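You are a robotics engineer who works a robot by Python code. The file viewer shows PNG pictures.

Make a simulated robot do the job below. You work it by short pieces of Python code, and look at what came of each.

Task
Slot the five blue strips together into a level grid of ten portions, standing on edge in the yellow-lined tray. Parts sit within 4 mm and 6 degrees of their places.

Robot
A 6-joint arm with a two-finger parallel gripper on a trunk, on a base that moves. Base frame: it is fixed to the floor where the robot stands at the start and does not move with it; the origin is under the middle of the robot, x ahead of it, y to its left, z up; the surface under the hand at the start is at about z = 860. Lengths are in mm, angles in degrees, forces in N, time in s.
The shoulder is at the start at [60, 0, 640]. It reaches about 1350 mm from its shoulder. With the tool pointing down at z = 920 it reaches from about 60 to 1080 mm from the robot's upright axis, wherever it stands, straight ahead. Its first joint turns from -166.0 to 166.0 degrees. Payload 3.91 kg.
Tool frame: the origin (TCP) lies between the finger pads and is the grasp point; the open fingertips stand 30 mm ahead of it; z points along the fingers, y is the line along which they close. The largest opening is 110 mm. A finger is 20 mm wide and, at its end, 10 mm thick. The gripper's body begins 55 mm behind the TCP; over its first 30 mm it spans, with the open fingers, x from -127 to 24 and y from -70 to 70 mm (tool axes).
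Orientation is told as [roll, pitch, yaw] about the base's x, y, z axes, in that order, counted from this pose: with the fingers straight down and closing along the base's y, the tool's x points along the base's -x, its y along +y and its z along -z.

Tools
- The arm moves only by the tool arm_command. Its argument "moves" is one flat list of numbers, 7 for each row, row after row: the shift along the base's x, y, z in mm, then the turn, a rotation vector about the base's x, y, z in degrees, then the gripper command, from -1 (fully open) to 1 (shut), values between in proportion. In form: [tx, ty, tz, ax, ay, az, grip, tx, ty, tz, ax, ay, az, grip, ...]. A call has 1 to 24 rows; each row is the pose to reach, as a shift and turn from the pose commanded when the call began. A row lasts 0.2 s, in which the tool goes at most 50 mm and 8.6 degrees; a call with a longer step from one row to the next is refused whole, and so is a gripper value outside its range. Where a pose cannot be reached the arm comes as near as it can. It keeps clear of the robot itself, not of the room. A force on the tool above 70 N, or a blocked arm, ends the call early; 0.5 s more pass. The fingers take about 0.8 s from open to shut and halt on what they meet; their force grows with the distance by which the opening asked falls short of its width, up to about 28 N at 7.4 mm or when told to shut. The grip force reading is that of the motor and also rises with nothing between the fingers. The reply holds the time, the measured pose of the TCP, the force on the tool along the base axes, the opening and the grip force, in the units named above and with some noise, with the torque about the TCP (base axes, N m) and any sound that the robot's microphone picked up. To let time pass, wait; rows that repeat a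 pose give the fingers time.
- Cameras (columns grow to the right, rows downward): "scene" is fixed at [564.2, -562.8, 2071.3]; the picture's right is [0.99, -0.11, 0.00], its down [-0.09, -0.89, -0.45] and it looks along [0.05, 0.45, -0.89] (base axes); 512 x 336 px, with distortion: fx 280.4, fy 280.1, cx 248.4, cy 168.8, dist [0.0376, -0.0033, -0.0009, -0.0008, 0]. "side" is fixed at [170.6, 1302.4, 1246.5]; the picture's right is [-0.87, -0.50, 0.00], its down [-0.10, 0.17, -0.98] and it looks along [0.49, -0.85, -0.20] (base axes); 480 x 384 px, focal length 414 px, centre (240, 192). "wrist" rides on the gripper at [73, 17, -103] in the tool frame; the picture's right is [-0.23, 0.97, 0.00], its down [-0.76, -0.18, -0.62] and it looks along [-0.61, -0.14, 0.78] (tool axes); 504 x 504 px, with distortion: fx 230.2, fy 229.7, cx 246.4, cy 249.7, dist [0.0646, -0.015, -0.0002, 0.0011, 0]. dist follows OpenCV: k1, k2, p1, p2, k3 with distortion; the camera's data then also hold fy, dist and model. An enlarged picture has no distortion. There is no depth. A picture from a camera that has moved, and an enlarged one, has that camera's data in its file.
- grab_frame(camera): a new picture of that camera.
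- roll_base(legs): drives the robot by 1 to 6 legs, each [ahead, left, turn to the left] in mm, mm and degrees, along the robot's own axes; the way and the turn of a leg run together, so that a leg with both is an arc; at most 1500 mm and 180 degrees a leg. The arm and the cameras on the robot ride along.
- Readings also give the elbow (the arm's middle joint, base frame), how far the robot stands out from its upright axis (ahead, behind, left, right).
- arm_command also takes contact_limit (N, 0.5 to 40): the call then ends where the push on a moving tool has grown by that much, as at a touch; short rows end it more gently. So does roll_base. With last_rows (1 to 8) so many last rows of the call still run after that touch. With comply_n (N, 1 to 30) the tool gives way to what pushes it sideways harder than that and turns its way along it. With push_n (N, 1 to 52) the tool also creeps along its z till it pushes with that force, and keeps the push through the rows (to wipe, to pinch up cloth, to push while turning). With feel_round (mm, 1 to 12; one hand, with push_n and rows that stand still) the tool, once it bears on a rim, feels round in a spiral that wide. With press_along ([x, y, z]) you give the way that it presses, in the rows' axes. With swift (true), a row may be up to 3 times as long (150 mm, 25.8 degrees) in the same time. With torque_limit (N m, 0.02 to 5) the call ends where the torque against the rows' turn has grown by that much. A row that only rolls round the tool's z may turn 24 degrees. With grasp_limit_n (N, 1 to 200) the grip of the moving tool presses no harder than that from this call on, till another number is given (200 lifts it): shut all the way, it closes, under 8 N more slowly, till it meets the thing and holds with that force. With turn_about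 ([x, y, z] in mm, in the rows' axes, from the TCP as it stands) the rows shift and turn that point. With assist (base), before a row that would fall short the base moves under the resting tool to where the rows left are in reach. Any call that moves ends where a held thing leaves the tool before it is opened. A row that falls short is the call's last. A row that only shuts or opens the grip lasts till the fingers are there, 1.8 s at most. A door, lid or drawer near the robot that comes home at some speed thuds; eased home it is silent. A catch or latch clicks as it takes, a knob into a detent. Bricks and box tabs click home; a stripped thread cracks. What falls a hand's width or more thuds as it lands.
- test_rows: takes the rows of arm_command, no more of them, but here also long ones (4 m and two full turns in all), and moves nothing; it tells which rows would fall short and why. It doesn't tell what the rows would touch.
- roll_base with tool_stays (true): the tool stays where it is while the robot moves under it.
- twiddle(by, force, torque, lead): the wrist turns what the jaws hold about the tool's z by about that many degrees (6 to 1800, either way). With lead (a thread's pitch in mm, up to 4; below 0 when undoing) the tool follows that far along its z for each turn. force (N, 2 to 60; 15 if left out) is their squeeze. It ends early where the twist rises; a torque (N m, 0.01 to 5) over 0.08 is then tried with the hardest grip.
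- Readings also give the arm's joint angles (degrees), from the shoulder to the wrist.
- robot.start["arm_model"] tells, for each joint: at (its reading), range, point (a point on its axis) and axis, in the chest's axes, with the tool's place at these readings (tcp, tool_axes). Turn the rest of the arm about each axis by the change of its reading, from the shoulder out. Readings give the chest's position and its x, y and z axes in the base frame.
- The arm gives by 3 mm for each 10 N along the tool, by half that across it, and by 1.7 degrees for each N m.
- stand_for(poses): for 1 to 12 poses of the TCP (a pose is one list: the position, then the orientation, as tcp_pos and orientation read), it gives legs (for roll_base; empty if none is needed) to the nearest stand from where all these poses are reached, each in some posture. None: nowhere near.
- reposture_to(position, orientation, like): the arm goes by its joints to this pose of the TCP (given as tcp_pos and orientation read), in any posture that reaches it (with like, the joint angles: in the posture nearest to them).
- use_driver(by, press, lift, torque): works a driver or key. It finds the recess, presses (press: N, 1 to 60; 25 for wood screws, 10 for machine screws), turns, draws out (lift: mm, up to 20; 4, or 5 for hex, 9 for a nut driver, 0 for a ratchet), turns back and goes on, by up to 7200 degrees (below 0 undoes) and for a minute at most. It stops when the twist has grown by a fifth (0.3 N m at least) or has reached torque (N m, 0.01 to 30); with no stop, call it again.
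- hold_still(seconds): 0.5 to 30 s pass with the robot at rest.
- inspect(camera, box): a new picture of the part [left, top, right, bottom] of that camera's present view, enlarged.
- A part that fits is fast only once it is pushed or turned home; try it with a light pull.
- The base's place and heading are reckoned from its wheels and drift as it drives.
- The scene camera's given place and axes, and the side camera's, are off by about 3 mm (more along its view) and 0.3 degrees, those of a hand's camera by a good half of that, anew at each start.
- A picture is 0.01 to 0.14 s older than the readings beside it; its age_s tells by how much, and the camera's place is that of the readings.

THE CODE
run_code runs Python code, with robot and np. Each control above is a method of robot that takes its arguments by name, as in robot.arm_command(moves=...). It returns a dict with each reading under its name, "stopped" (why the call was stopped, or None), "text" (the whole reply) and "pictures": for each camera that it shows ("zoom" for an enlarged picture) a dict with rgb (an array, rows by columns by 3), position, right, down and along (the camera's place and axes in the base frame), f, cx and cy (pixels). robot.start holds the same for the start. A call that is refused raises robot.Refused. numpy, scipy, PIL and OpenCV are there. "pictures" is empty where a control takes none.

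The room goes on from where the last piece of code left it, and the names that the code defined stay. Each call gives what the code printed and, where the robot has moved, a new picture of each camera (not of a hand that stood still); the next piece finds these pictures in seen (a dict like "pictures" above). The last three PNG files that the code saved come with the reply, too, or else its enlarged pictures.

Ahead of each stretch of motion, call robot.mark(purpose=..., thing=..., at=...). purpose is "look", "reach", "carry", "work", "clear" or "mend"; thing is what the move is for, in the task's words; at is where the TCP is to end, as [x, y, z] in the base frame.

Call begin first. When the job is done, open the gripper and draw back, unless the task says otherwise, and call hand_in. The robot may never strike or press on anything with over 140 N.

Request:
begin()

```text
The code runs in /workdir/runs/start0.
time_s: 0.0
tcp_pos: [632.8, 187.7, 1148.0]
orientation: [0.0, 0.1, 0.0]
wrist_force: [-0.4, -0.2, 0.3]
torque: [0.01, -0.04, 0.0]
finger_gap: 109.8
grasp_force: 0.0
joint angles: [-18.2, 1.8, 0.0, 80.0, 0.0, 98.2, 18.2]
elbow: [123.7, 20.6, 1231.0]
robot x, y, heading: [1.8, 0.5, -0.1]
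stands out: [763.0, 305.0, 305.0, 305.0]
chest position: [61.9, 0.2, 639.5]
chest axes: [[1.0, 0.0, -0.003], [0.0, 1.0, -0.0007], [0.003, 0.0007, 1.0]]
at 0 s; pictures: scene, wrist, side
```

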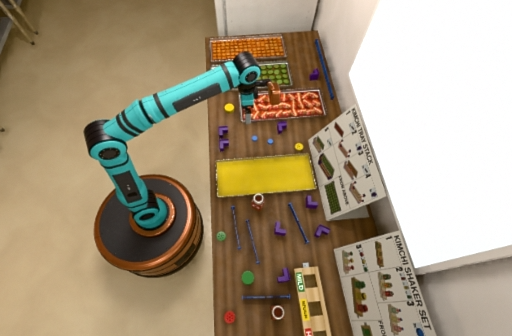

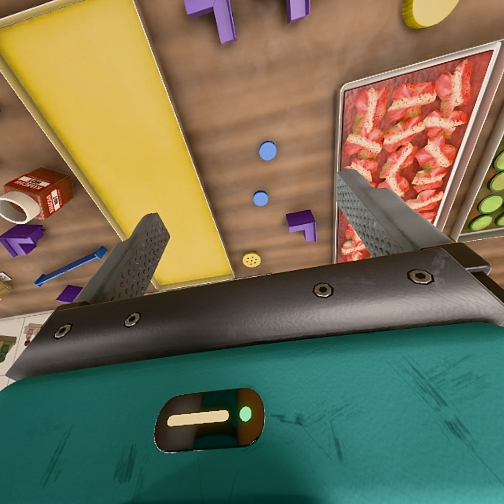

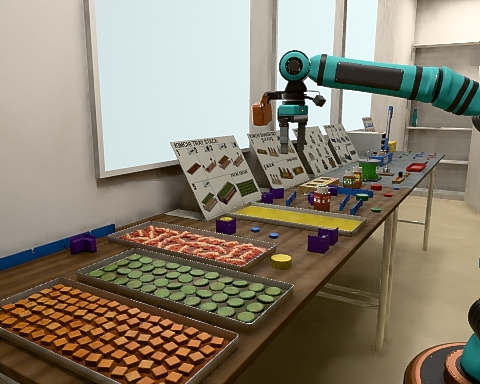

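```python
import cv2, json
from PIL import Image
print(robot.start.keys())
print(robot.start['arm_model'])
for k,v in robot.start['pictures'].items():
    print(k,{a:b for a,b in v.items() if a!='rgb'})
r=robot.inspect(camera='scene',box=[200,140,360,320])
print(r['text'], r['pictures']['zoom']['rgb'].shape, {a:b for a,b in r['pictures']['zoom'].items() if a!='rgb'})
r=robot.inspect(camera='scene',box=[200,20,360,180])
r=robot.inspect(camera='side',box=[0,180,160,300])
```

```text
dict_keys(['stopped', 'text', 'time_s', 'tcp_pos', 'orientation', 'wrist_force', 'torque', 'finger_gap', 'grasp_force', 'joint angles', 'elbow', 'robot x, y, heading', 'stands out', 'chest position', 'chest axes', 'pictures', 'arm_model'])
{'at': [-18.22, 1.78, 0.0, 79.96, -0.03, 98.16, 18.24], 'range': [[-164.0, 164.0], [-84.0, 118.0], [0.0, 0.0], [2.0, 147.0], [-164.0, 164.0], [-115.0, 115.0], [-172.0, 172.0]], 'point': [[-1.5, -0.3, -149.3], [-1.9, -0.4, 0.7], [2.8, 1.2, 178.5], [57.6, 19.4, 592.0], [215.7, 71.4, 663.4], [565.3, 186.5, 718.1], [565.7, 186.6, 648.1]], 'axis': [[0.003, 0.0007, -1.0], [-0.3127, 0.9499, -0.0003], [0.0, 0.0, 0.0], [-0.3127, 0.9499, -0.0003], [0.9396, 0.3093, 0.1468], [-0.3126, 0.9499, -0.0008], [0.0049, 0.0007, -1.0]], 'slides': [False, False, False, False, False, False, False], 'tcp': [566.3, 186.7, 513.1], 'tool_axes': [[-1.0, 0.0004, -0.0049], [0.0004, 1.0, 0.0007], [0.0049, 0.0007, -1.0]]}
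scene {'position': array([ 564.2, -562.8, 2071.3]), 'right': array([ 0.9944, -0.1059,  0.    ]), 'down': array([-0.0944, -0.8857, -0.4545]), 'along': array([ 0.0481,  0.4519, -0.8908]), 'f': 280.4, 'cx': 248.4, 'cy': 168.8, 'fy': 280.1, 'dist': array([ 0.0376, -0.0033, -0.0009, -0.0008,  0.    ]), 'model': 'radial', 'age_s': 0.046}
wrist {'position': array([ 560.8,  206.9, 1251.7]), 'right': array([2.258e-01, 9.742e-01, 3.000e-04]), 'down': array([ 0.7623, -0.1769,  0.6226]), 'along': array([ 0.6066, -0.1404, -0.7825]), 'f': 230.2, 'cx': 246.4, 'cy': 249.7, 'fy': 229.7, 'dist': array([ 0.0646, -0.015 , -0.0002,  0.0011,  0.    ]), 'model': 'radial', 'age_s': 0.024}
side {'position': array([ 170.6, 1302.4, 1246.5]), 'right': array([-0.8679, -0.4968,  0.    ]), 'down': array([-0.0988,  0.1726, -0.98  ]), 'along': array([ 0.4869, -0.8505, -0.1989]), 'f': 414.1, 'cx': 240.0, 'cy': 192.0, 'age_s': 0.019}
1.86 times; it has an f, cx and cy of its own (333, 512, 3) {'position': array([ 564.2, -562.8, 2071.3]), 'right': array([ 0.9944, -0.1059,  0.    ]), 'down': array([-0.0944, -0.8857, -0.4545]), 'along': array([ 0.0481,  0.4519, -0.8908]), 'f': 522.0, 'cx': 197.5, 'cy': 53.5, 'age_s': 0.046}
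at 0 s; pictures: 002_zoom.png, 003_zoom.png, 004_zoom.png
```

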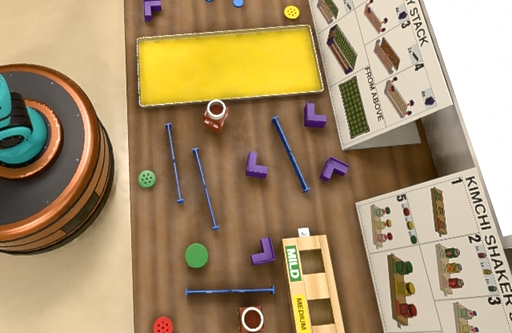

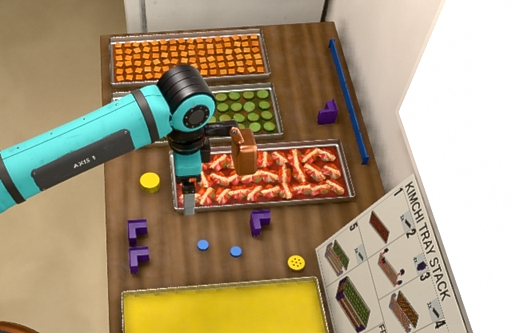

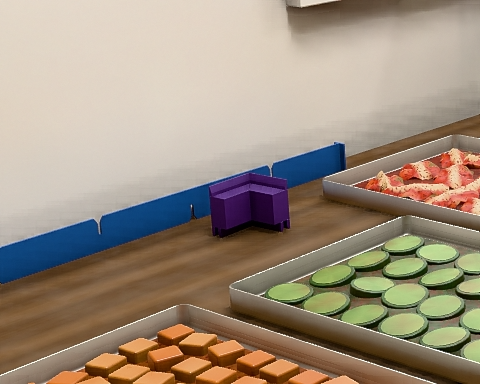

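```python
Z={}
def zoom(cam,box,name,scale=2):
    r=robot.inspect(camera=cam,box=box)
    p=r['pictures']['zoom']; Z[name]=p
    im=Image.fromarray(p['rgb'].astype(np.uint8))
    im=im.resize((im.width*scale,im.height*scale),Image.LANCZOS)
    im.save(name+'.png')
    print(name,r['text'],p['rgb'].shape,p['f'],p['cx'],p['cy'])
    return p
zoom('side',[0,215,70,271],'s1')
zoom('side',[55,205,125,261],'s2')
zoom('side',[310,165,390,229],'s3')
```

```text
s1 6.86 times; it has an f, cx and cy of its own (384, 480, 3) 2839.5 1645.7 -157.7
s2 6.86 times; it has an f, cx and cy of its own (384, 480, 3) 2839.5 1268.6 -89.1
s3 6.00 times; it has an f, cx and cy of its own (384, 480, 3) 2484.6 -420.0 162.0
at 0 s; pictures: s1.png, s2.png, s3.png
```

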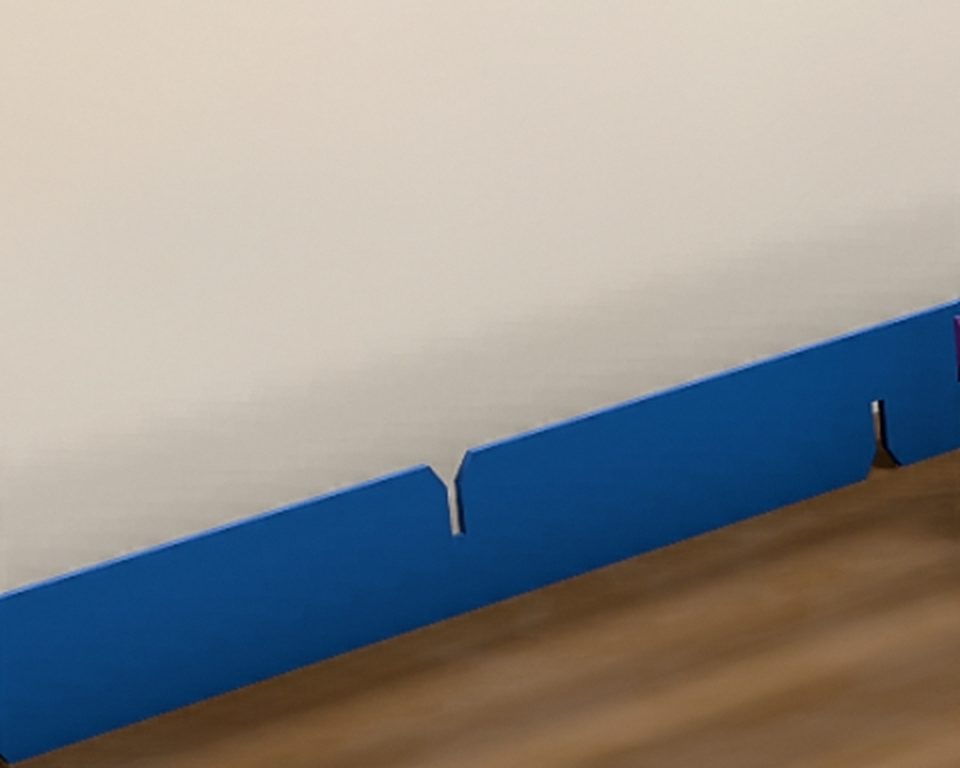

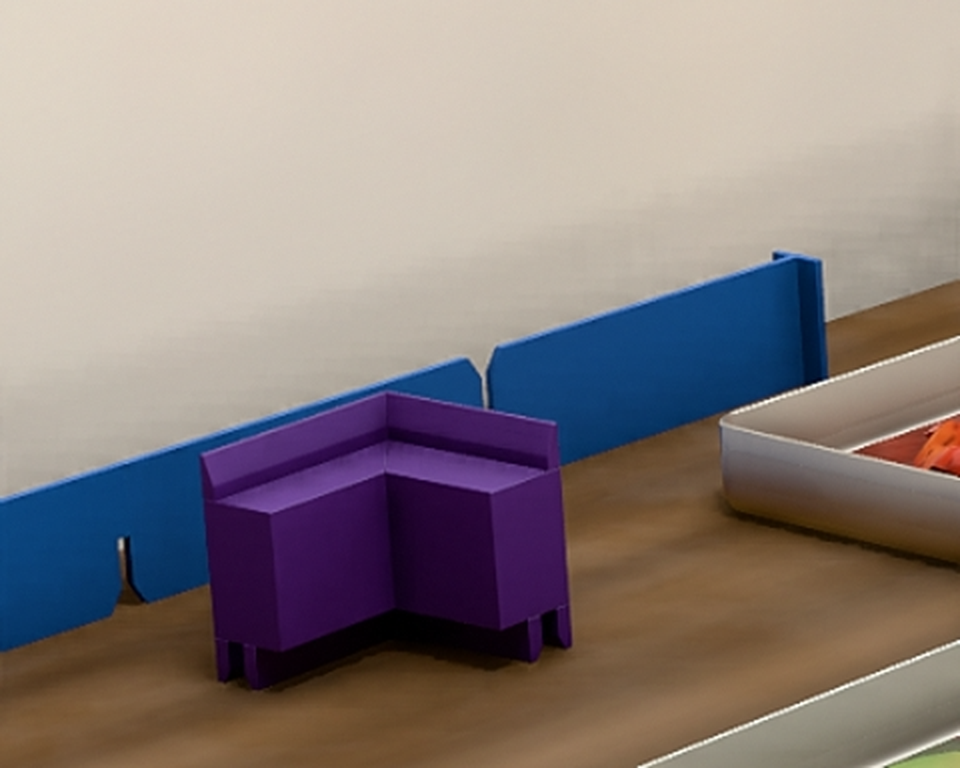

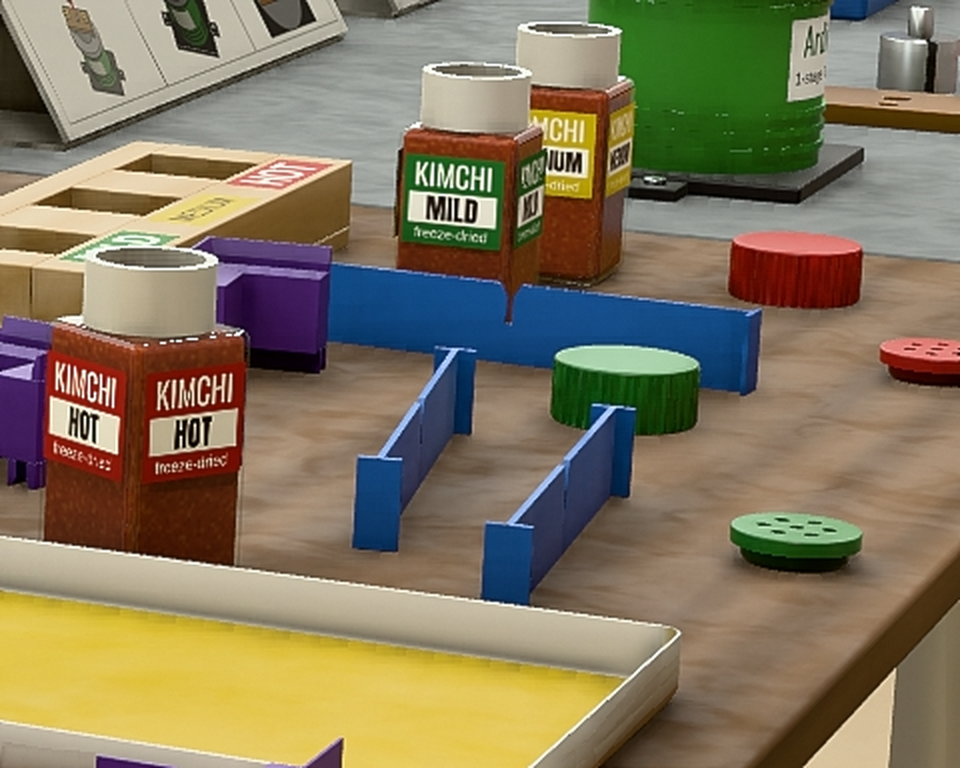

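```python
zoom('scene',[205,200,305,266],'c1')
zoom('scene',[260,195,345,251],'c2')
zoom('scene',[225,268,310,324],'c3')
```

```text
c1 5.06 times; it has an f, cx and cy of its own (333, 512, 3) 1420.1 222.3 -158.3
c2 5.95 times; it has an f, cx and cy of its own (333, 512, 3) 1668.7 -64.8 -155.7
c3 6.04 times; it has an f, cx and cy of its own (333, 512, 3) 1693.3 141.0 -596.8
at 0 s; pictures: c1.png, c2.png, c3.png
```

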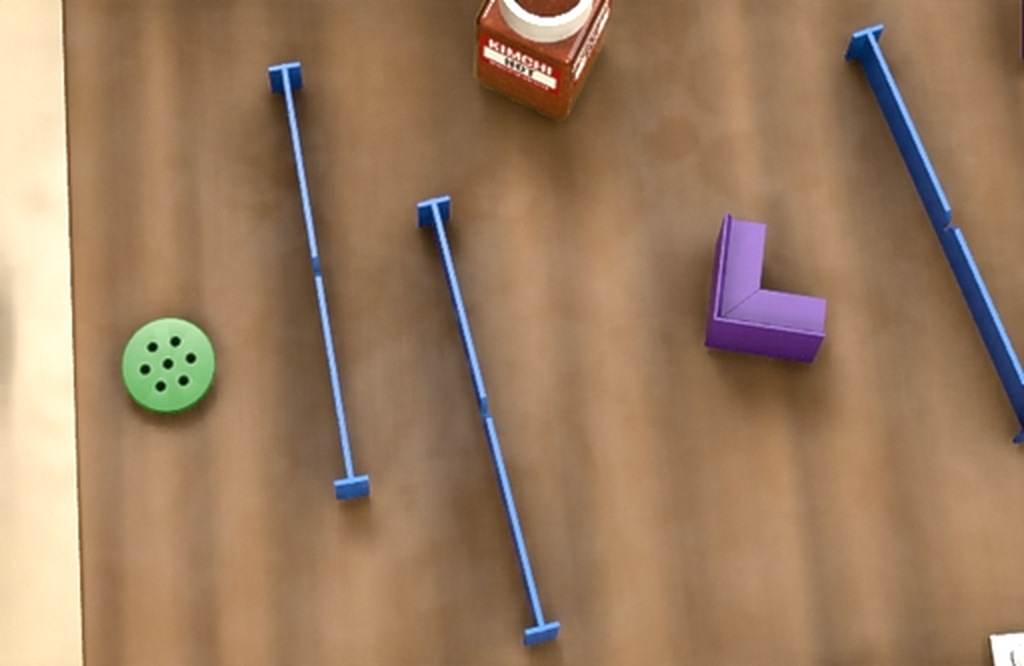

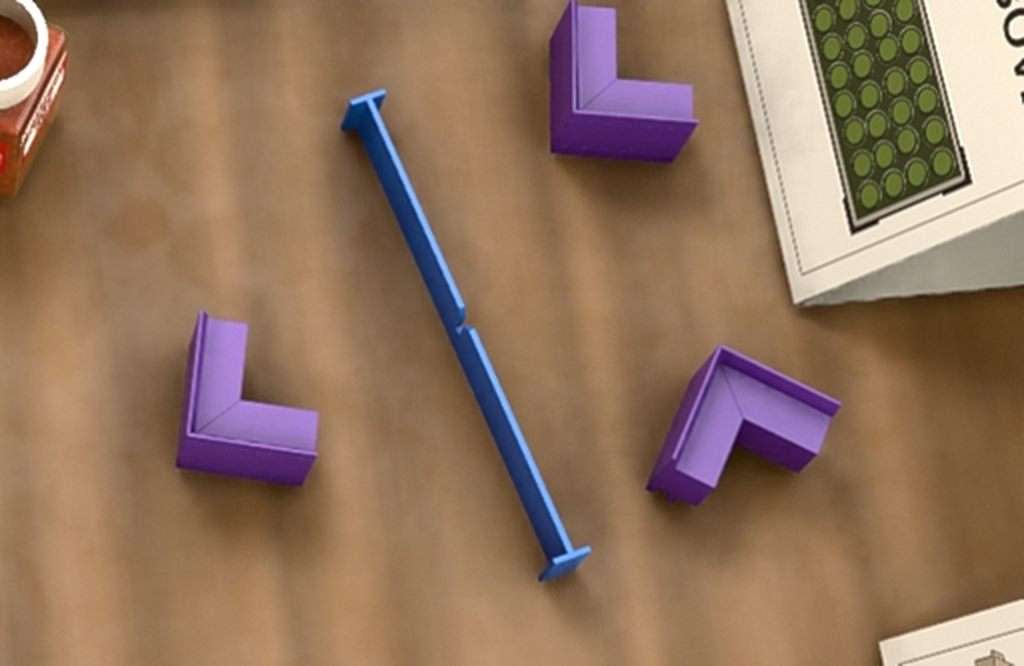

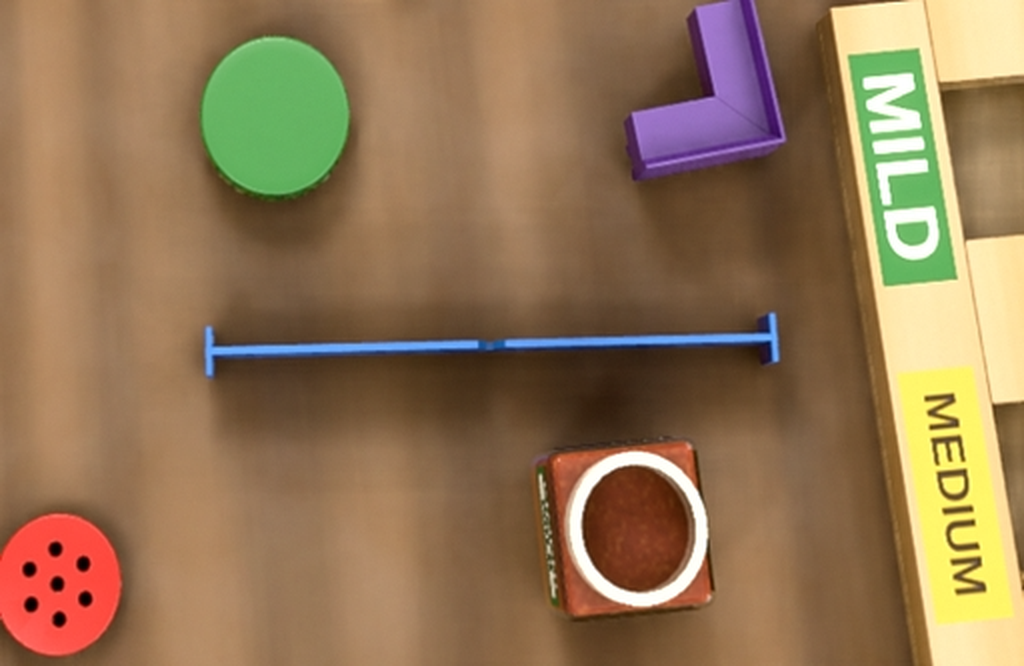

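```python
zoom('scene',[208,148,293,204],'t1')
zoom('scene',[250,145,335,201],'t2')
zoom('scene',[270,32,375,101],'l1')
```

```text
t1 5.94 times; it has an f, cx and cy of its own (333, 512, 3) 1666.3 243.4 123.5
t2 5.94 times; it has an f, cx and cy of its own (333, 512, 3) 1666.3 -5.5 141.3
l1 4.86 times; it has an f, cx and cy of its own (333, 512, 3) 1363.0 -101.3 659.2
at 0 s; pictures: t1.png, t2.png, l1.png
```

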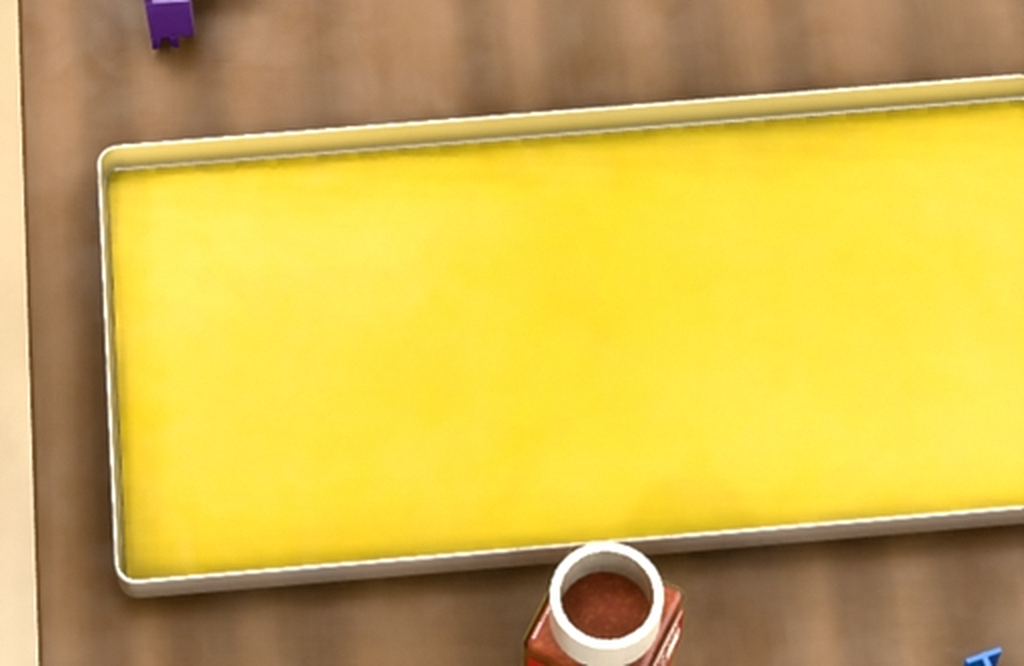

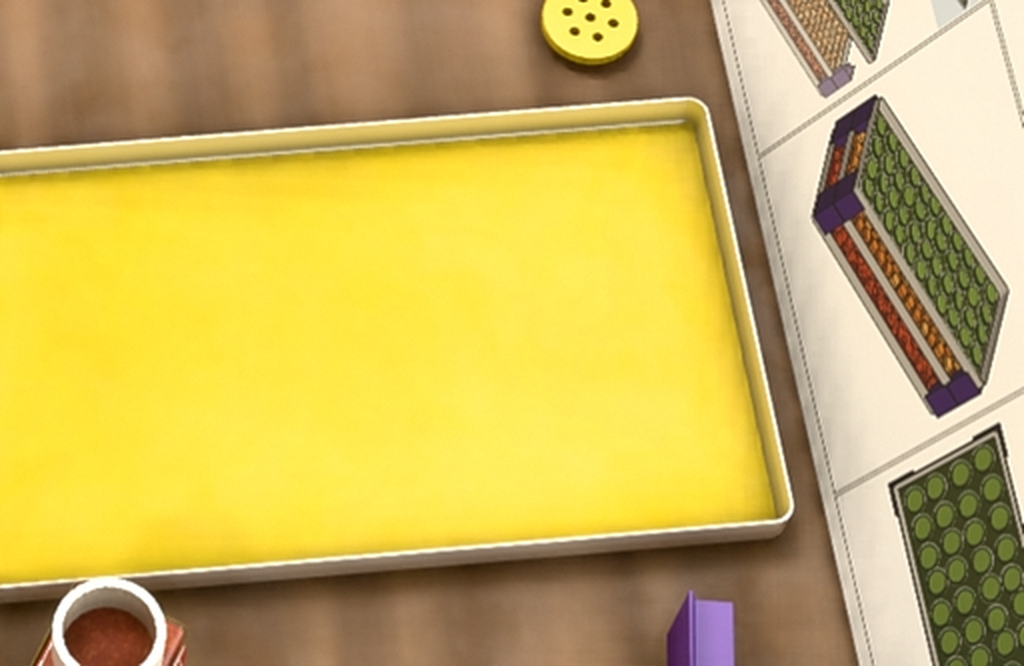

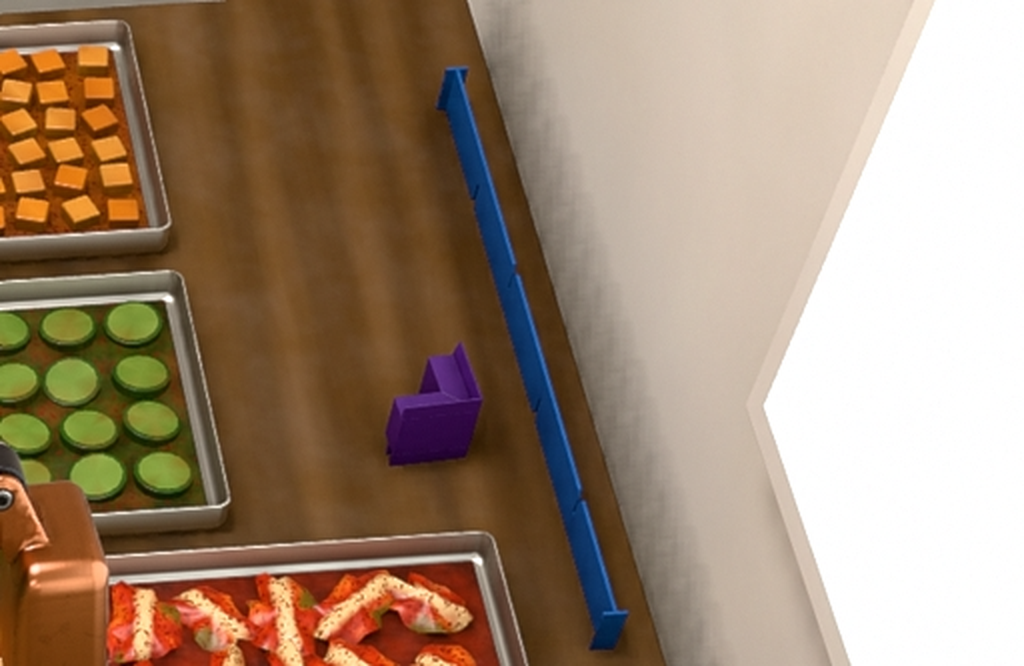

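```python
zoom('side',[215,180,295,244],'st1')
zoom('side',[295,180,375,244],'st2')
zoom('side',[230,45,370,157],'sg')
```

```text
st1 6.00 times; it has an f, cx and cy of its own (384, 480, 3) 2484.6 150.0 72.0
st2 6.00 times; it has an f, cx and cy of its own (384, 480, 3) 2484.6 -330.0 72.0
sg 3.43 times; it has an f, cx and cy of its own (384, 480, 3) 1419.8 34.3 504.0
at 0 s; pictures: st1.png, st2.png, sg.png
```

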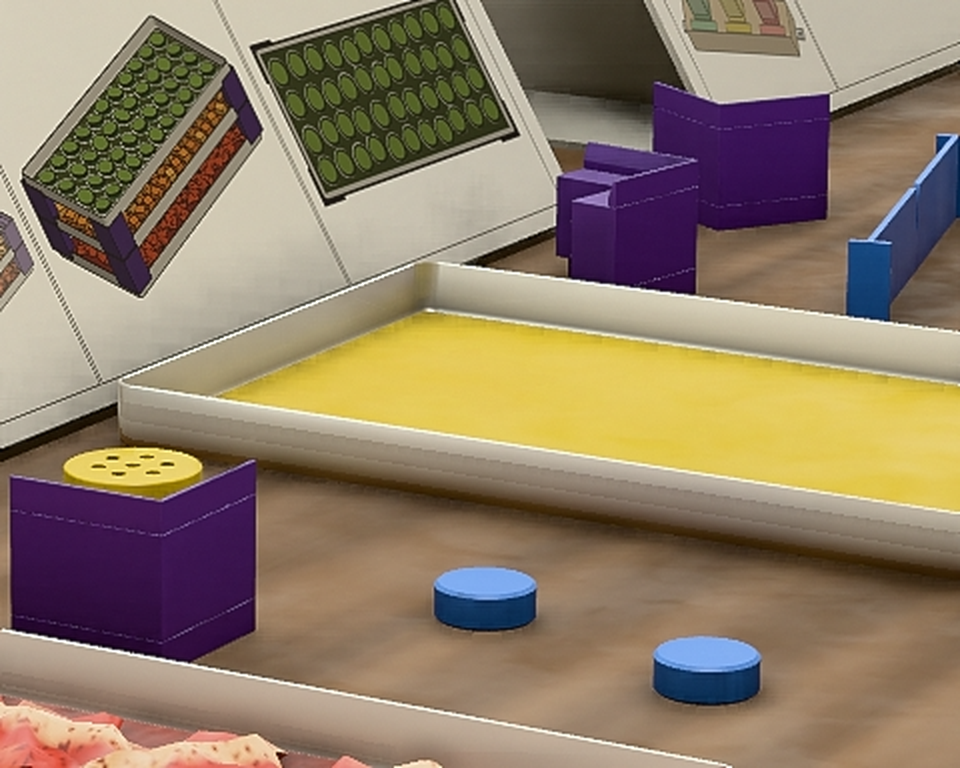

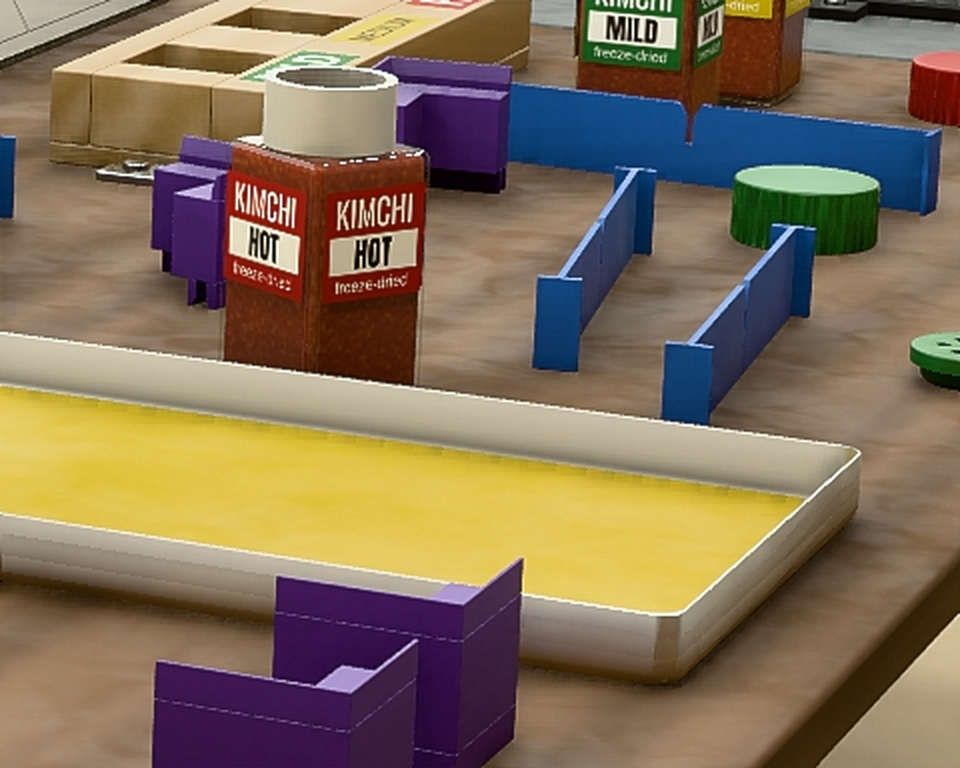

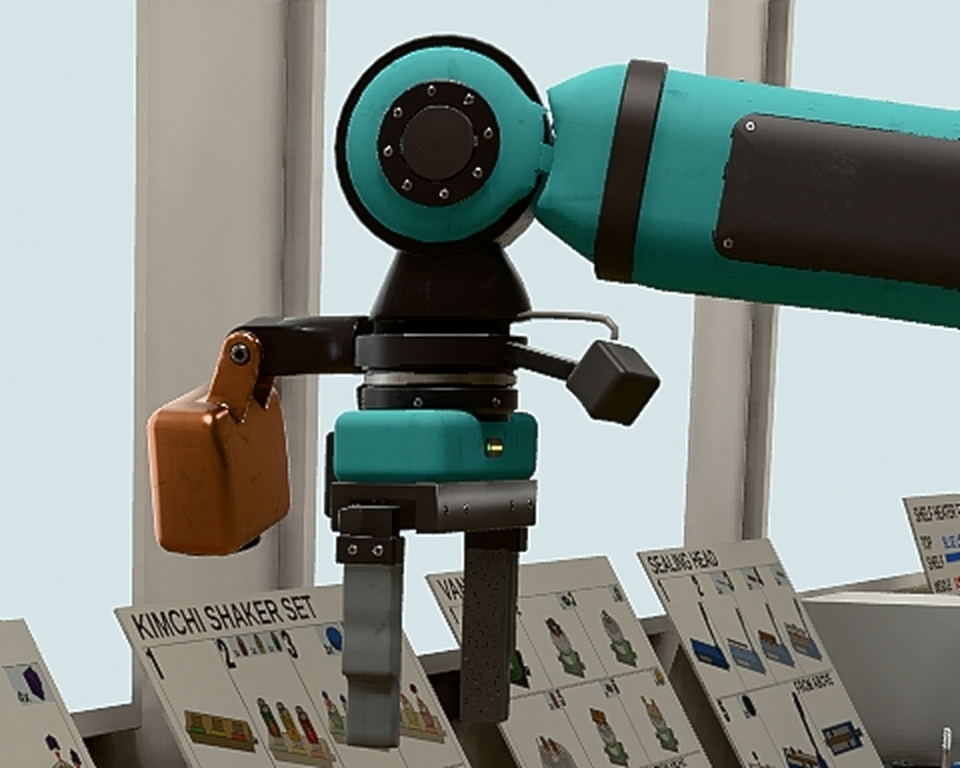

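```python
np.set_printoptions(precision=1,suppress=True,linewidth=160)
def ray(p,u,v,s=2):
    u=u/s; v=v/s
    d=p['right']*(u-p['cx'])/p['f']+p['down']*(v-p['cy'])/p['f']+p['along']
    return np.array(p['position'],float), d/np.linalg.norm(d)
def onz(n,u,v,z,s=2):
    o,d=ray(Z[n],u,v,s); return o+d*(z-o[2])/d[2]
def tri(*obs):
    A=np.zeros((3,3));b=np.zeros(3);R=[]
    for n,u,v in obs:
        o,d=ray(Z[n],u,v);M=np.eye(3)-np.outer(d,d);A+=M;b+=M@o;R.append((o,M))
    x=np.linalg.solve(A,b)
    return x,np.array([np.linalg.norm(M@(x-o)) for o,M in R])
print('A near top',tri(('c1',285,66),('s3',508,524)))
print('A far top',tri(('c1',351,481),('s3',613,406)))
print('B near top',tri(('c1',433,201),('s3',379,457)))
print('B far top',tri(('c1',542,628),('s3',455,349)))
print('C near top',tri(('c2',368,97),('st1',870,241)))
print('C far top',tri(('c2',571,555),('st1',955,135)))
print('D left top',tri(('c3',209,327),('s3',745,312)),tri(('c3',210,376),('s3',761,310)))
print('D slot',tri(('c3',491,345),('s3',510,283)))
print('L near top',tri(('l1',614,613),('s2',797,256)))
print('B near bottom',onz('s3',376,550,860))
print('tray',tri(('t1',103,150),('st2',676,615)),tri(('t1',122,578),('st2',858,450)),tri(('t2',703,101),('st1',120,382)),tri(('t2',789,517),('st1',425,262)))
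for z in (905,910):
    print(z,'L',onz('l1',614,613,z),onz('l1',456,69,z))
    print('A',onz('c1',285,66,z),onz('c1',351,481,z))
    print('D',onz('c3',209,351,z),onz('c3',774,338,z))
zoom('wrist',[0,0,250,300],'w1')
zoom('wrist',[10,215,130,335],'w2')
```

```text
A near top (array([ 537.8, -144.4,  894. ]), array([1.1, 1.1]))
A far top (array([ 550.6, -324.1,  894.2]), array([0.7, 0.7]))
B near top (array([ 595.9, -211.4,  894.4]), array([0.8, 0.8]))
B far top (array([ 620.9, -389.4,  894.3]), array([0.7, 0.7]))
C near top (array([ 793.1, -155.8,  895. ]), array([0.8, 0.8]))
C far top (array([ 834.8, -330.1,  895.4]), array([0.2, 0.2]))
D left top (array([ 547. , -502.2,  895.1]), array([0.4, 0.4])) (array([ 545.1, -516.4,  893.6]), array([1.1, 1.1]))
D slot (array([ 635.3, -516.8,  894.8]), array([0.3, 0.3]))
L near top (array([1126.9,  424. ,  895.7]), array([0.6, 0.6]))
B near bottom [ 599.3 -228.3  860. ]
tray (array([476.1,  99.6, 883.8]), array([2., 2.])) (array([474. , -86.4, 883.4]), array([1.3, 1.3])) (array([927.5,  90.1, 885.4]), array([1.4, 1.4])) (array([923.9, -94.9, 885.2]), array([0.5, 0.5]))
905 L [1122.9  416.7  905. ] [1130.9  859.4  905. ]
A [ 539.1 -148.1  905. ] [ 551.4 -326.1  905. ]
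D [ 546.8 -509.5  905. ] [ 723.6 -524.6  905. ]
910 L [1120.5  412.5  910. ] [1128.5  853.3  910. ]
A [ 539.2 -149.8  910. ] [ 551.5 -327.1  910. ]
D [ 546.9 -509.7  910. ] [ 723.  -524.7  910. ]
w1 1.75 times; it has an f, cx and cy of its own (504, 504, 3) 402.9 428.5 416.0
w2 4.27 times; it has an f, cx and cy of its own (504, 504, 3) 983.5 978.6 146.2
at 0 s; pictures: w1.png, w2.png
```

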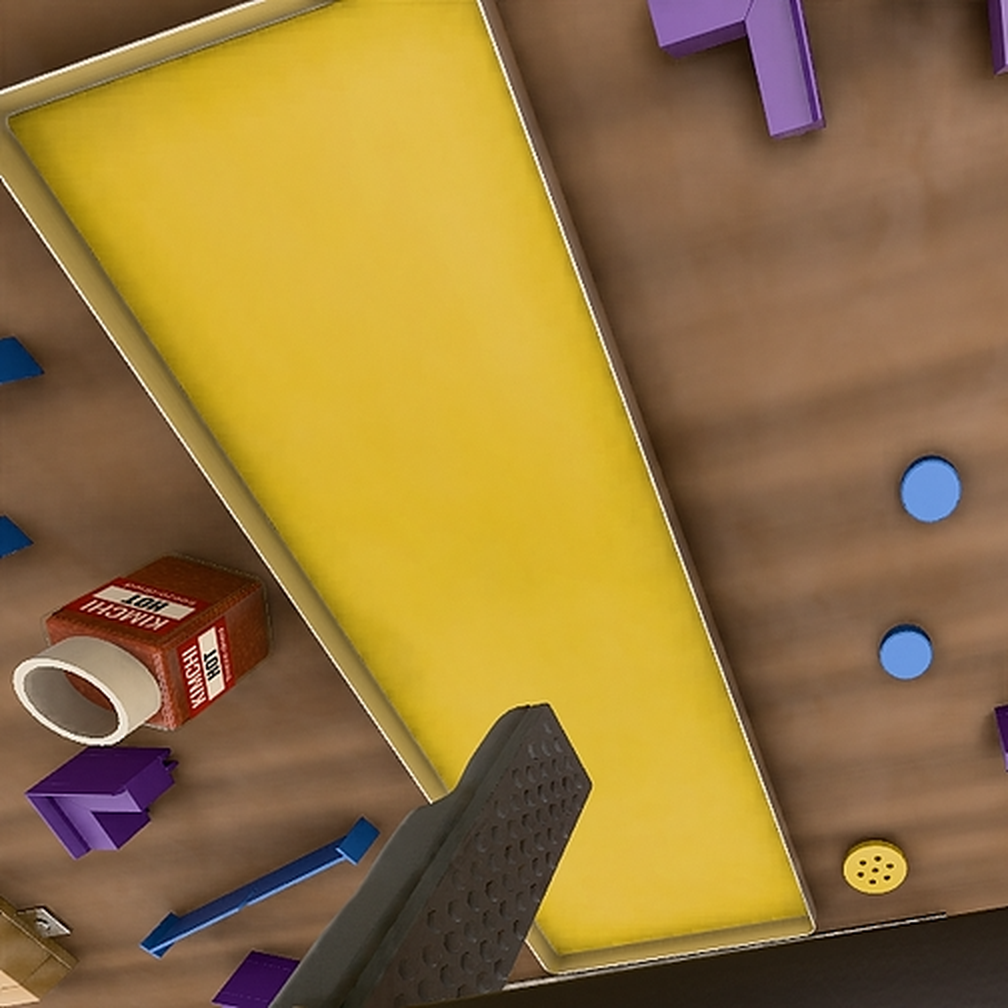

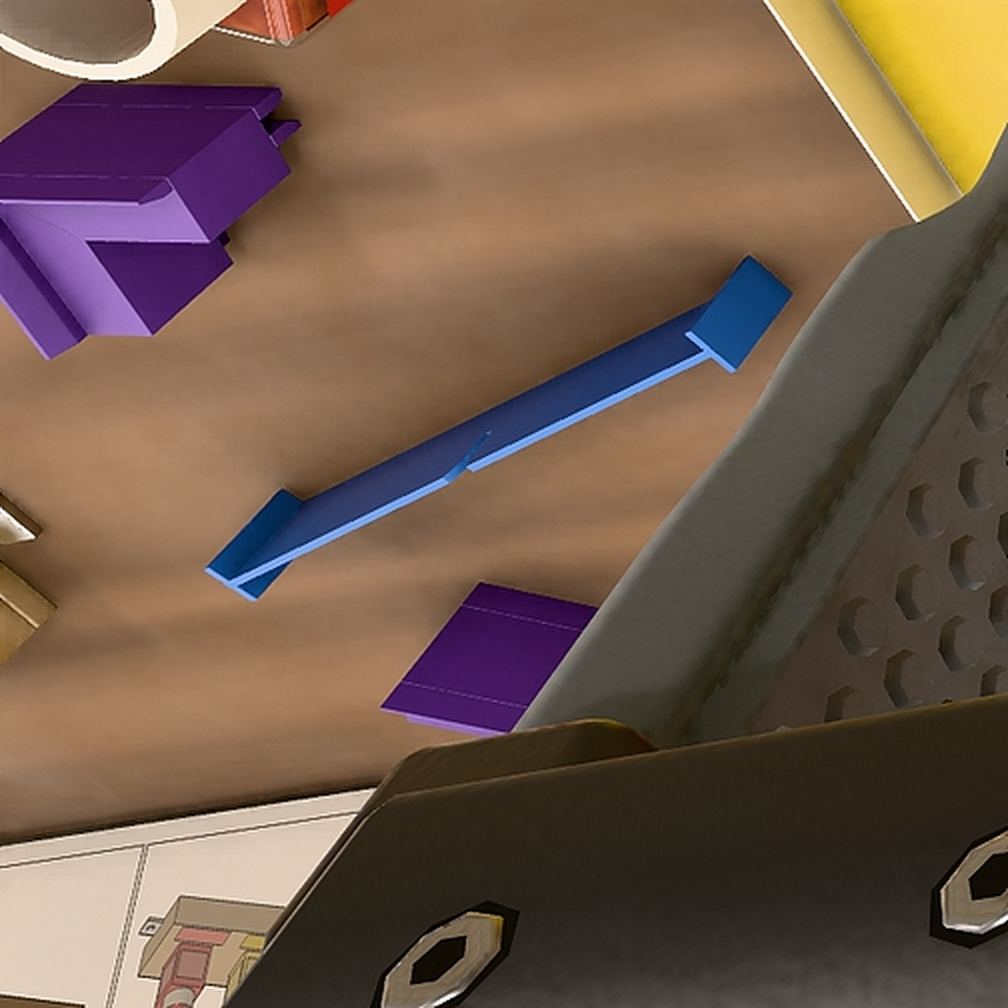

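```python
def proj(p,X):
    X=np.asarray(X,float); d=X-p['position']
    zc=d@p['along']
    return np.stack([p['cx']+p['f']*(d@p['right'])/zc, p['cy']+p['f']*(d@p['down'])/zc],-1)
def mosaic(z=862,xr=(380,1300),yr=(-750,1080),res=1.5):
    xs=np.arange(xr[0],xr[1],res); ys=np.arange(yr[1],yr[0],-res)
    X,Y=np.meshgrid(xs,ys); P=np.stack([X,Y,np.full_like(X,z)],-1)
    out=np.zeros(X.shape+(3,),np.uint8)
    for u0 in (195,285):
        for v0 in range(20,300,60):
            p=robot.inspect(camera='scene',box=[u0,v0,u0+115,min(v0+76,336)])['pictures']['zoom']
            uv=(proj(p,P)-0.5).astype(np.float32)
            m=(uv[...,0]>1)&(uv[...,0]<p['rgb'].shape[1]-2)&(uv[...,1]>1)&(uv[...,1]<p['rgb'].shape[0]-2)
            w=cv2.remap(p['rgb'].astype(np.uint8),uv[...,0],uv[...,1],cv2.INTER_LINEAR)
            out[m]=w[m]
    for x in range(400,xr[1],100):
        c=int((x-xr[0])/res); cv2.line(out,(c,0),(c,out.shape[0]),(255,255,255),1); cv2.putText(out,str(x),(c+2,12),0,0.4,(255,0,0),1)
    for y in range(-700,yr[1],100):
        r=int((yr[1]-y)/res); cv2.line(out,(0,r),(out.shape[1],r),(255,255,255),1); cv2.putText(out,str(y),(2,r-2),0,0.4,(255,0,0),1)
    return out
Image.fromarray(mosaic()).save('map.png')
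zoom('side',[70,140,150,204],'sw')
zoom('scene',[305,50,390,106],'cw')
```

```text
sw 6.00 times; it has an f, cx and cy of its own (384, 480, 3) 2484.6 1020.0 312.0
cw 5.97 times; it has an f, cx and cy of its own (333, 512, 3) 1673.6 -330.0 703.7
at 0 s; pictures: map.png, sw.png, cw.png
```

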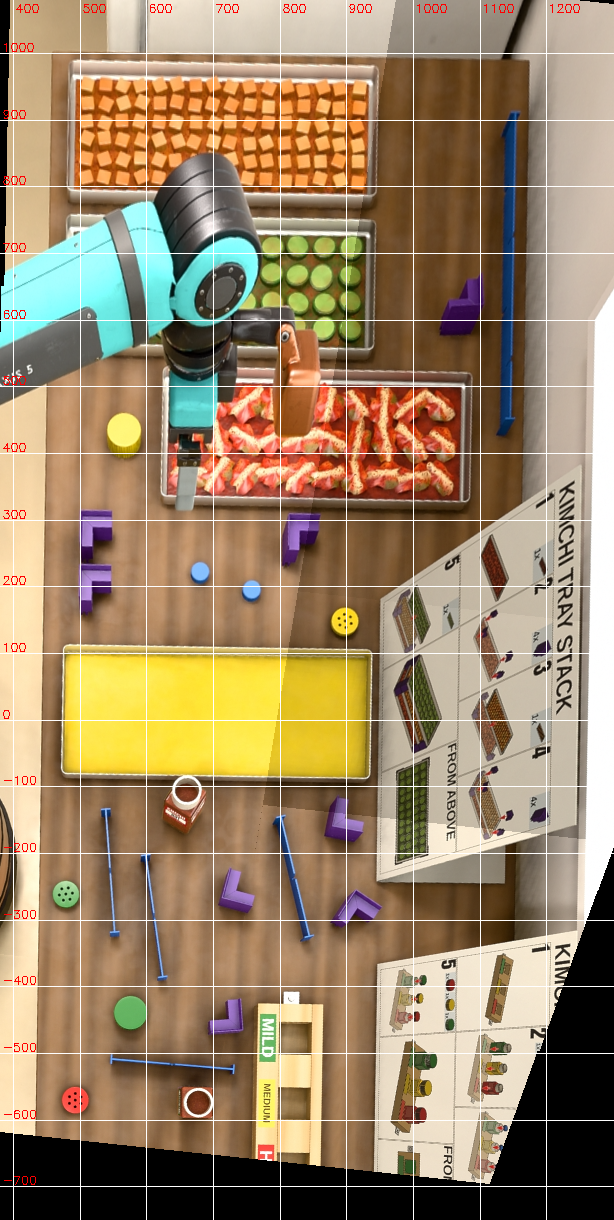

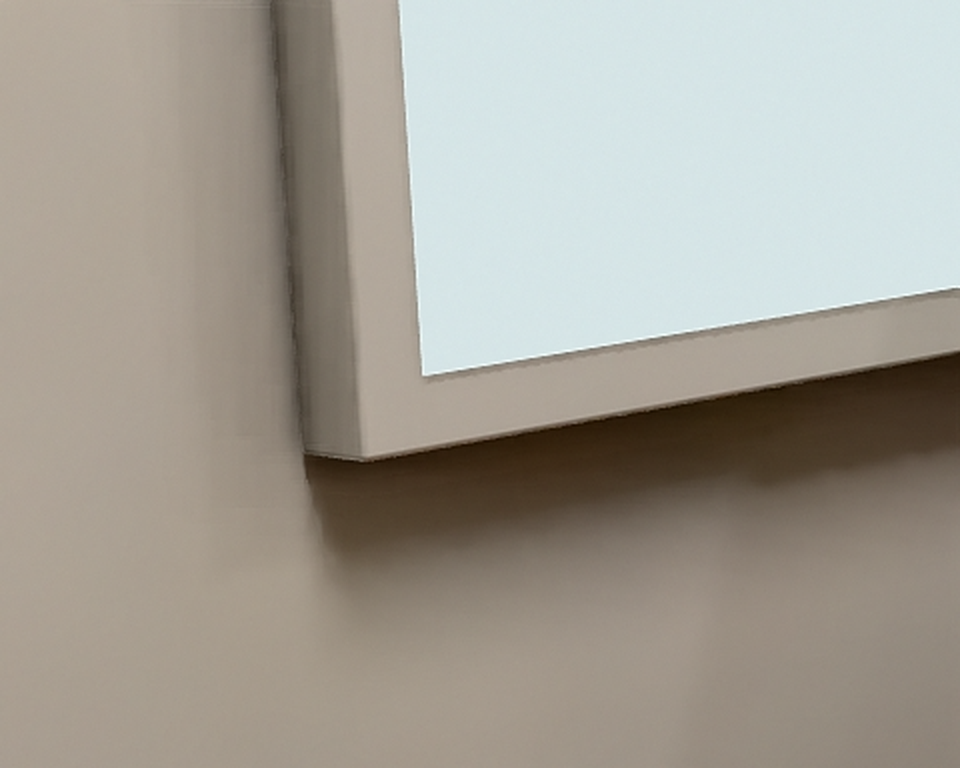

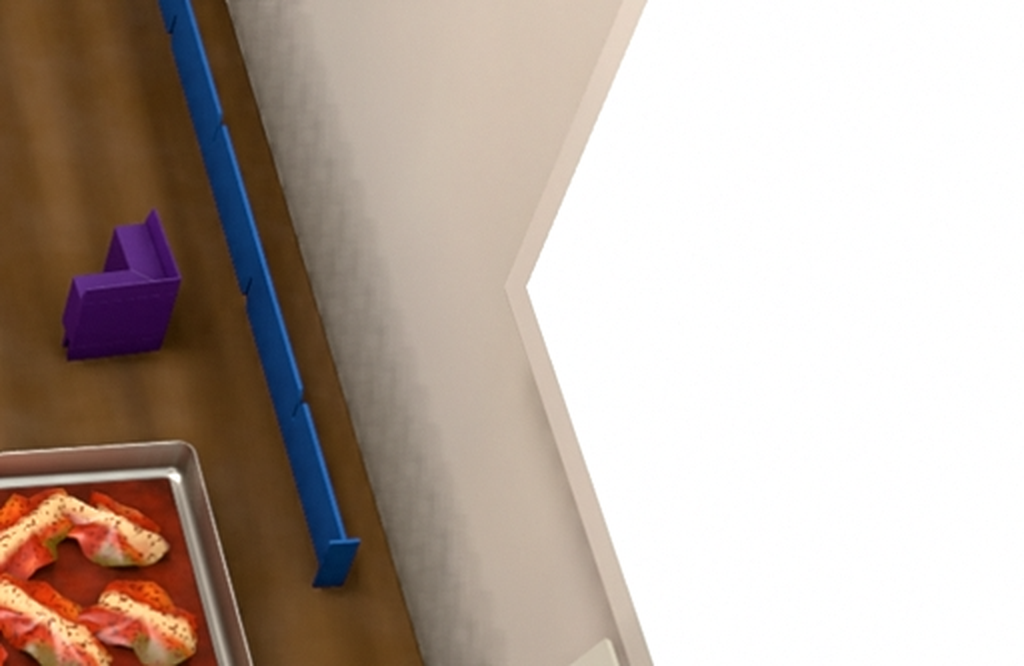

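```python
w=tri(('sw',363,460),('cw',504,287));print('frame corner',w)
print('pane corner',tri(('sw',423,376),('cw',527,288)))
print('wall pt',onz('sw',305,454,w[0][2]))
o,d=ray(Z['sw'],305,454); print('wall pt by y',o+d*(w[0][1]-o[1])/d[1])
print('frame along',onz('cw',620,650,w[0][2]), onz('sw',955,352,w[0][2]))
zoom('side',[160,120,320,248],'scard')
zoom('scene',[280,95,420,235],'ccard')
zoom('side',[320,130,480,384],'stab')
```

```text
frame corner (array([1159.7,  433.2, 1036.6]), array([0.6, 0.6]))
pane corner (array([1158. ,  413.4, 1055.7]), array([0.5, 0.5]))
wall pt [1177.5  435.6 1036.6]
wall pt by y [1180.2  433.2 1036. ]
frame along [1154.8  240.6 1036.6] [1155.8  216.6 1036.6]
scard 3.00 times; it has an f, cx and cy of its own (384, 480, 3) 1242.3 240.0 216.0
ccard 2.38 times; it has an f, cx and cy of its own (333, 512, 3) 667.3 16.6 175.2
stab 1.51 times; it has an f, cx and cy of its own (384, 480, 3) 626.0 117.2 93.7
at 0 s; pictures: scard.png, ccard.png, stab.png
```

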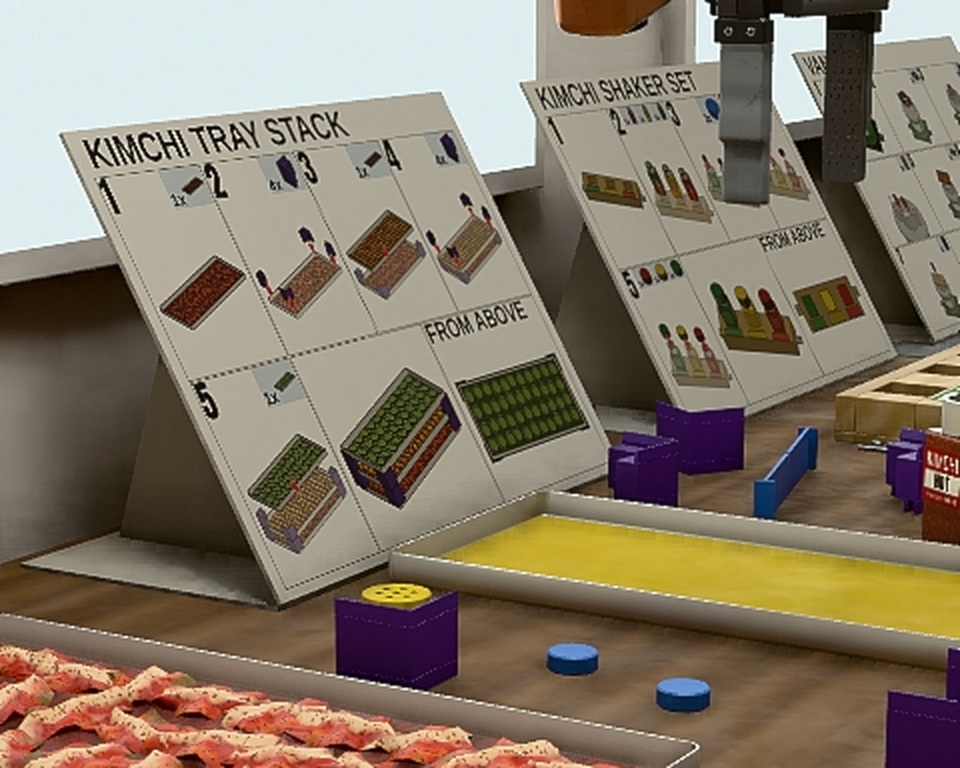

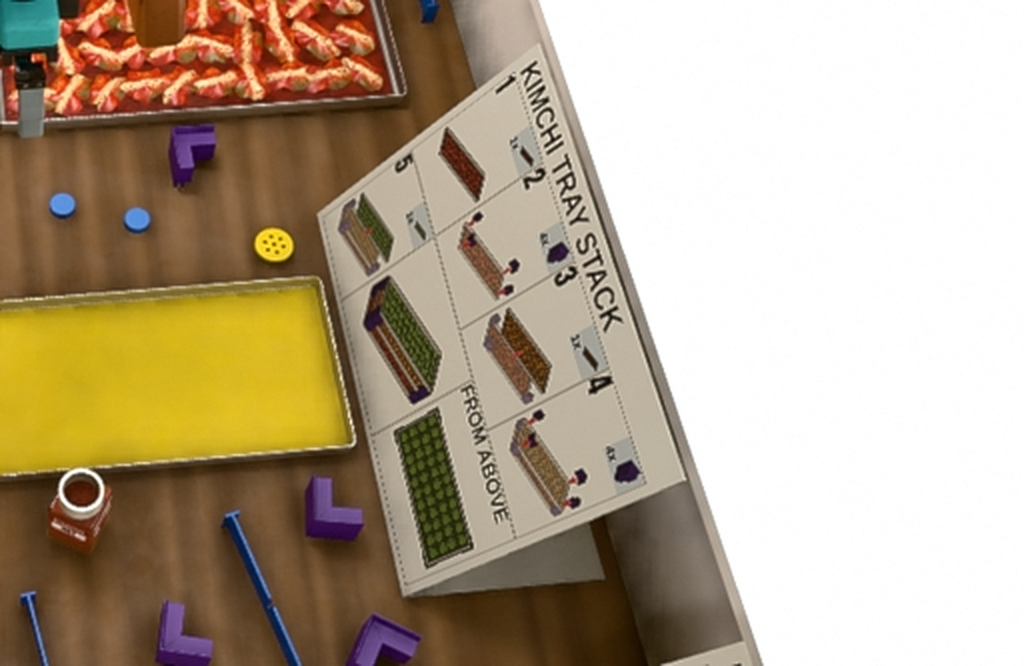

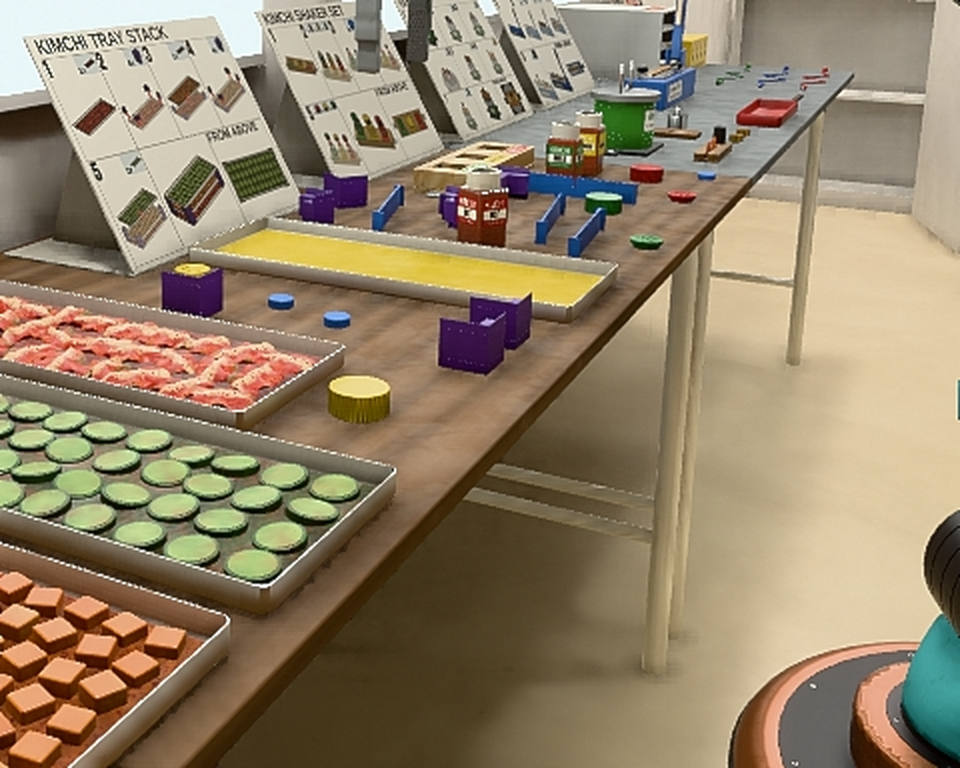

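```python
zoom('scene',[60,105,260,236],'carm')
zoom('side',[320,40,480,168],'sarm')
zoom('side',[380,300,480,384],'sbase')
# slot geometry of the long strip from the side camera
La=onz('l1',614,613,895.5); Lb=onz('l1',456,69,896); print(La,Lb,np.linalg.norm(Lb-La))
def onplane(n,u,v,P,N,s=2):
    o,d=ray(Z[n],u,v,s); return o+d*((P-o)@N)/(d@N)
uL=(Lb-La)/np.linalg.norm(Lb-La); nL=np.cross(uL,[0,0,1])
for n,u,v in [('s1',427,465),('s1',470,451),('s1',451,536),('s1',466,533),('s1',447,488),('s1',871,402),('s1',884,400),('s1',867,479),('s1',902,464),('s1',8,764),('s1',460,614),('s2',468,359),('s2',498,347),('s2',797,256),('s2',117,538),('s2',131,536)]:
    X=onplane(n,u,v,La-1.5*nL,nL); print(n,u,v,round((X-La)@uL,1),round(X[2],1))
print('edge',onz('t1',19,0,861),onz('t1',39,660,861),onz('c1',84,660,861),onz('stab',152,760,861),onz('stab',740,185,861))
```

```text
carm 2.54 times; it has an f, cx and cy of its own (333, 512, 3) 713.1 476.6 161.9
sarm 3.00 times; it has an f, cx and cy of its own (384, 480, 3) 1242.3 -240.0 456.0
sbase 4.57 times; it has an f, cx and cy of its own (384, 480, 3) 1893.0 -617.1 -493.7
[1127.5  424.7  895.5] [1135.3  870.4  896. ] 445.77396978689814
s1 427 465 270.5 895.0
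s1 470 451 261.9 895.1
s1 451 536 267.3 880.1
s1 466 533 264.3 879.8
s1 447 488 267.1 889.5
s1 871 402 177.3 880.2
s1 884 400 174.4 879.7
s1 867 479 179.7 864.7
s1 902 464 171.6 865.4
s1 8 764 351.8 864.7
s1 460 614 267.1 864.7
s2 468 359 90.3 895.0
s2 498 347 82.4 895.6
s2 797 256 -0.5 895.5
s2 117 538 177.2 880.4
s2 131 536 174.1 879.9
edge [444.9 189.  861. ] [ 440.  -107.4  861. ] [ 436.3 -376.9  861. ] [467.8 862.2 861. ] [ 437.9 -754.9  861. ]
at 0 s; pictures: carm.png, sarm.png, sbase.png
```

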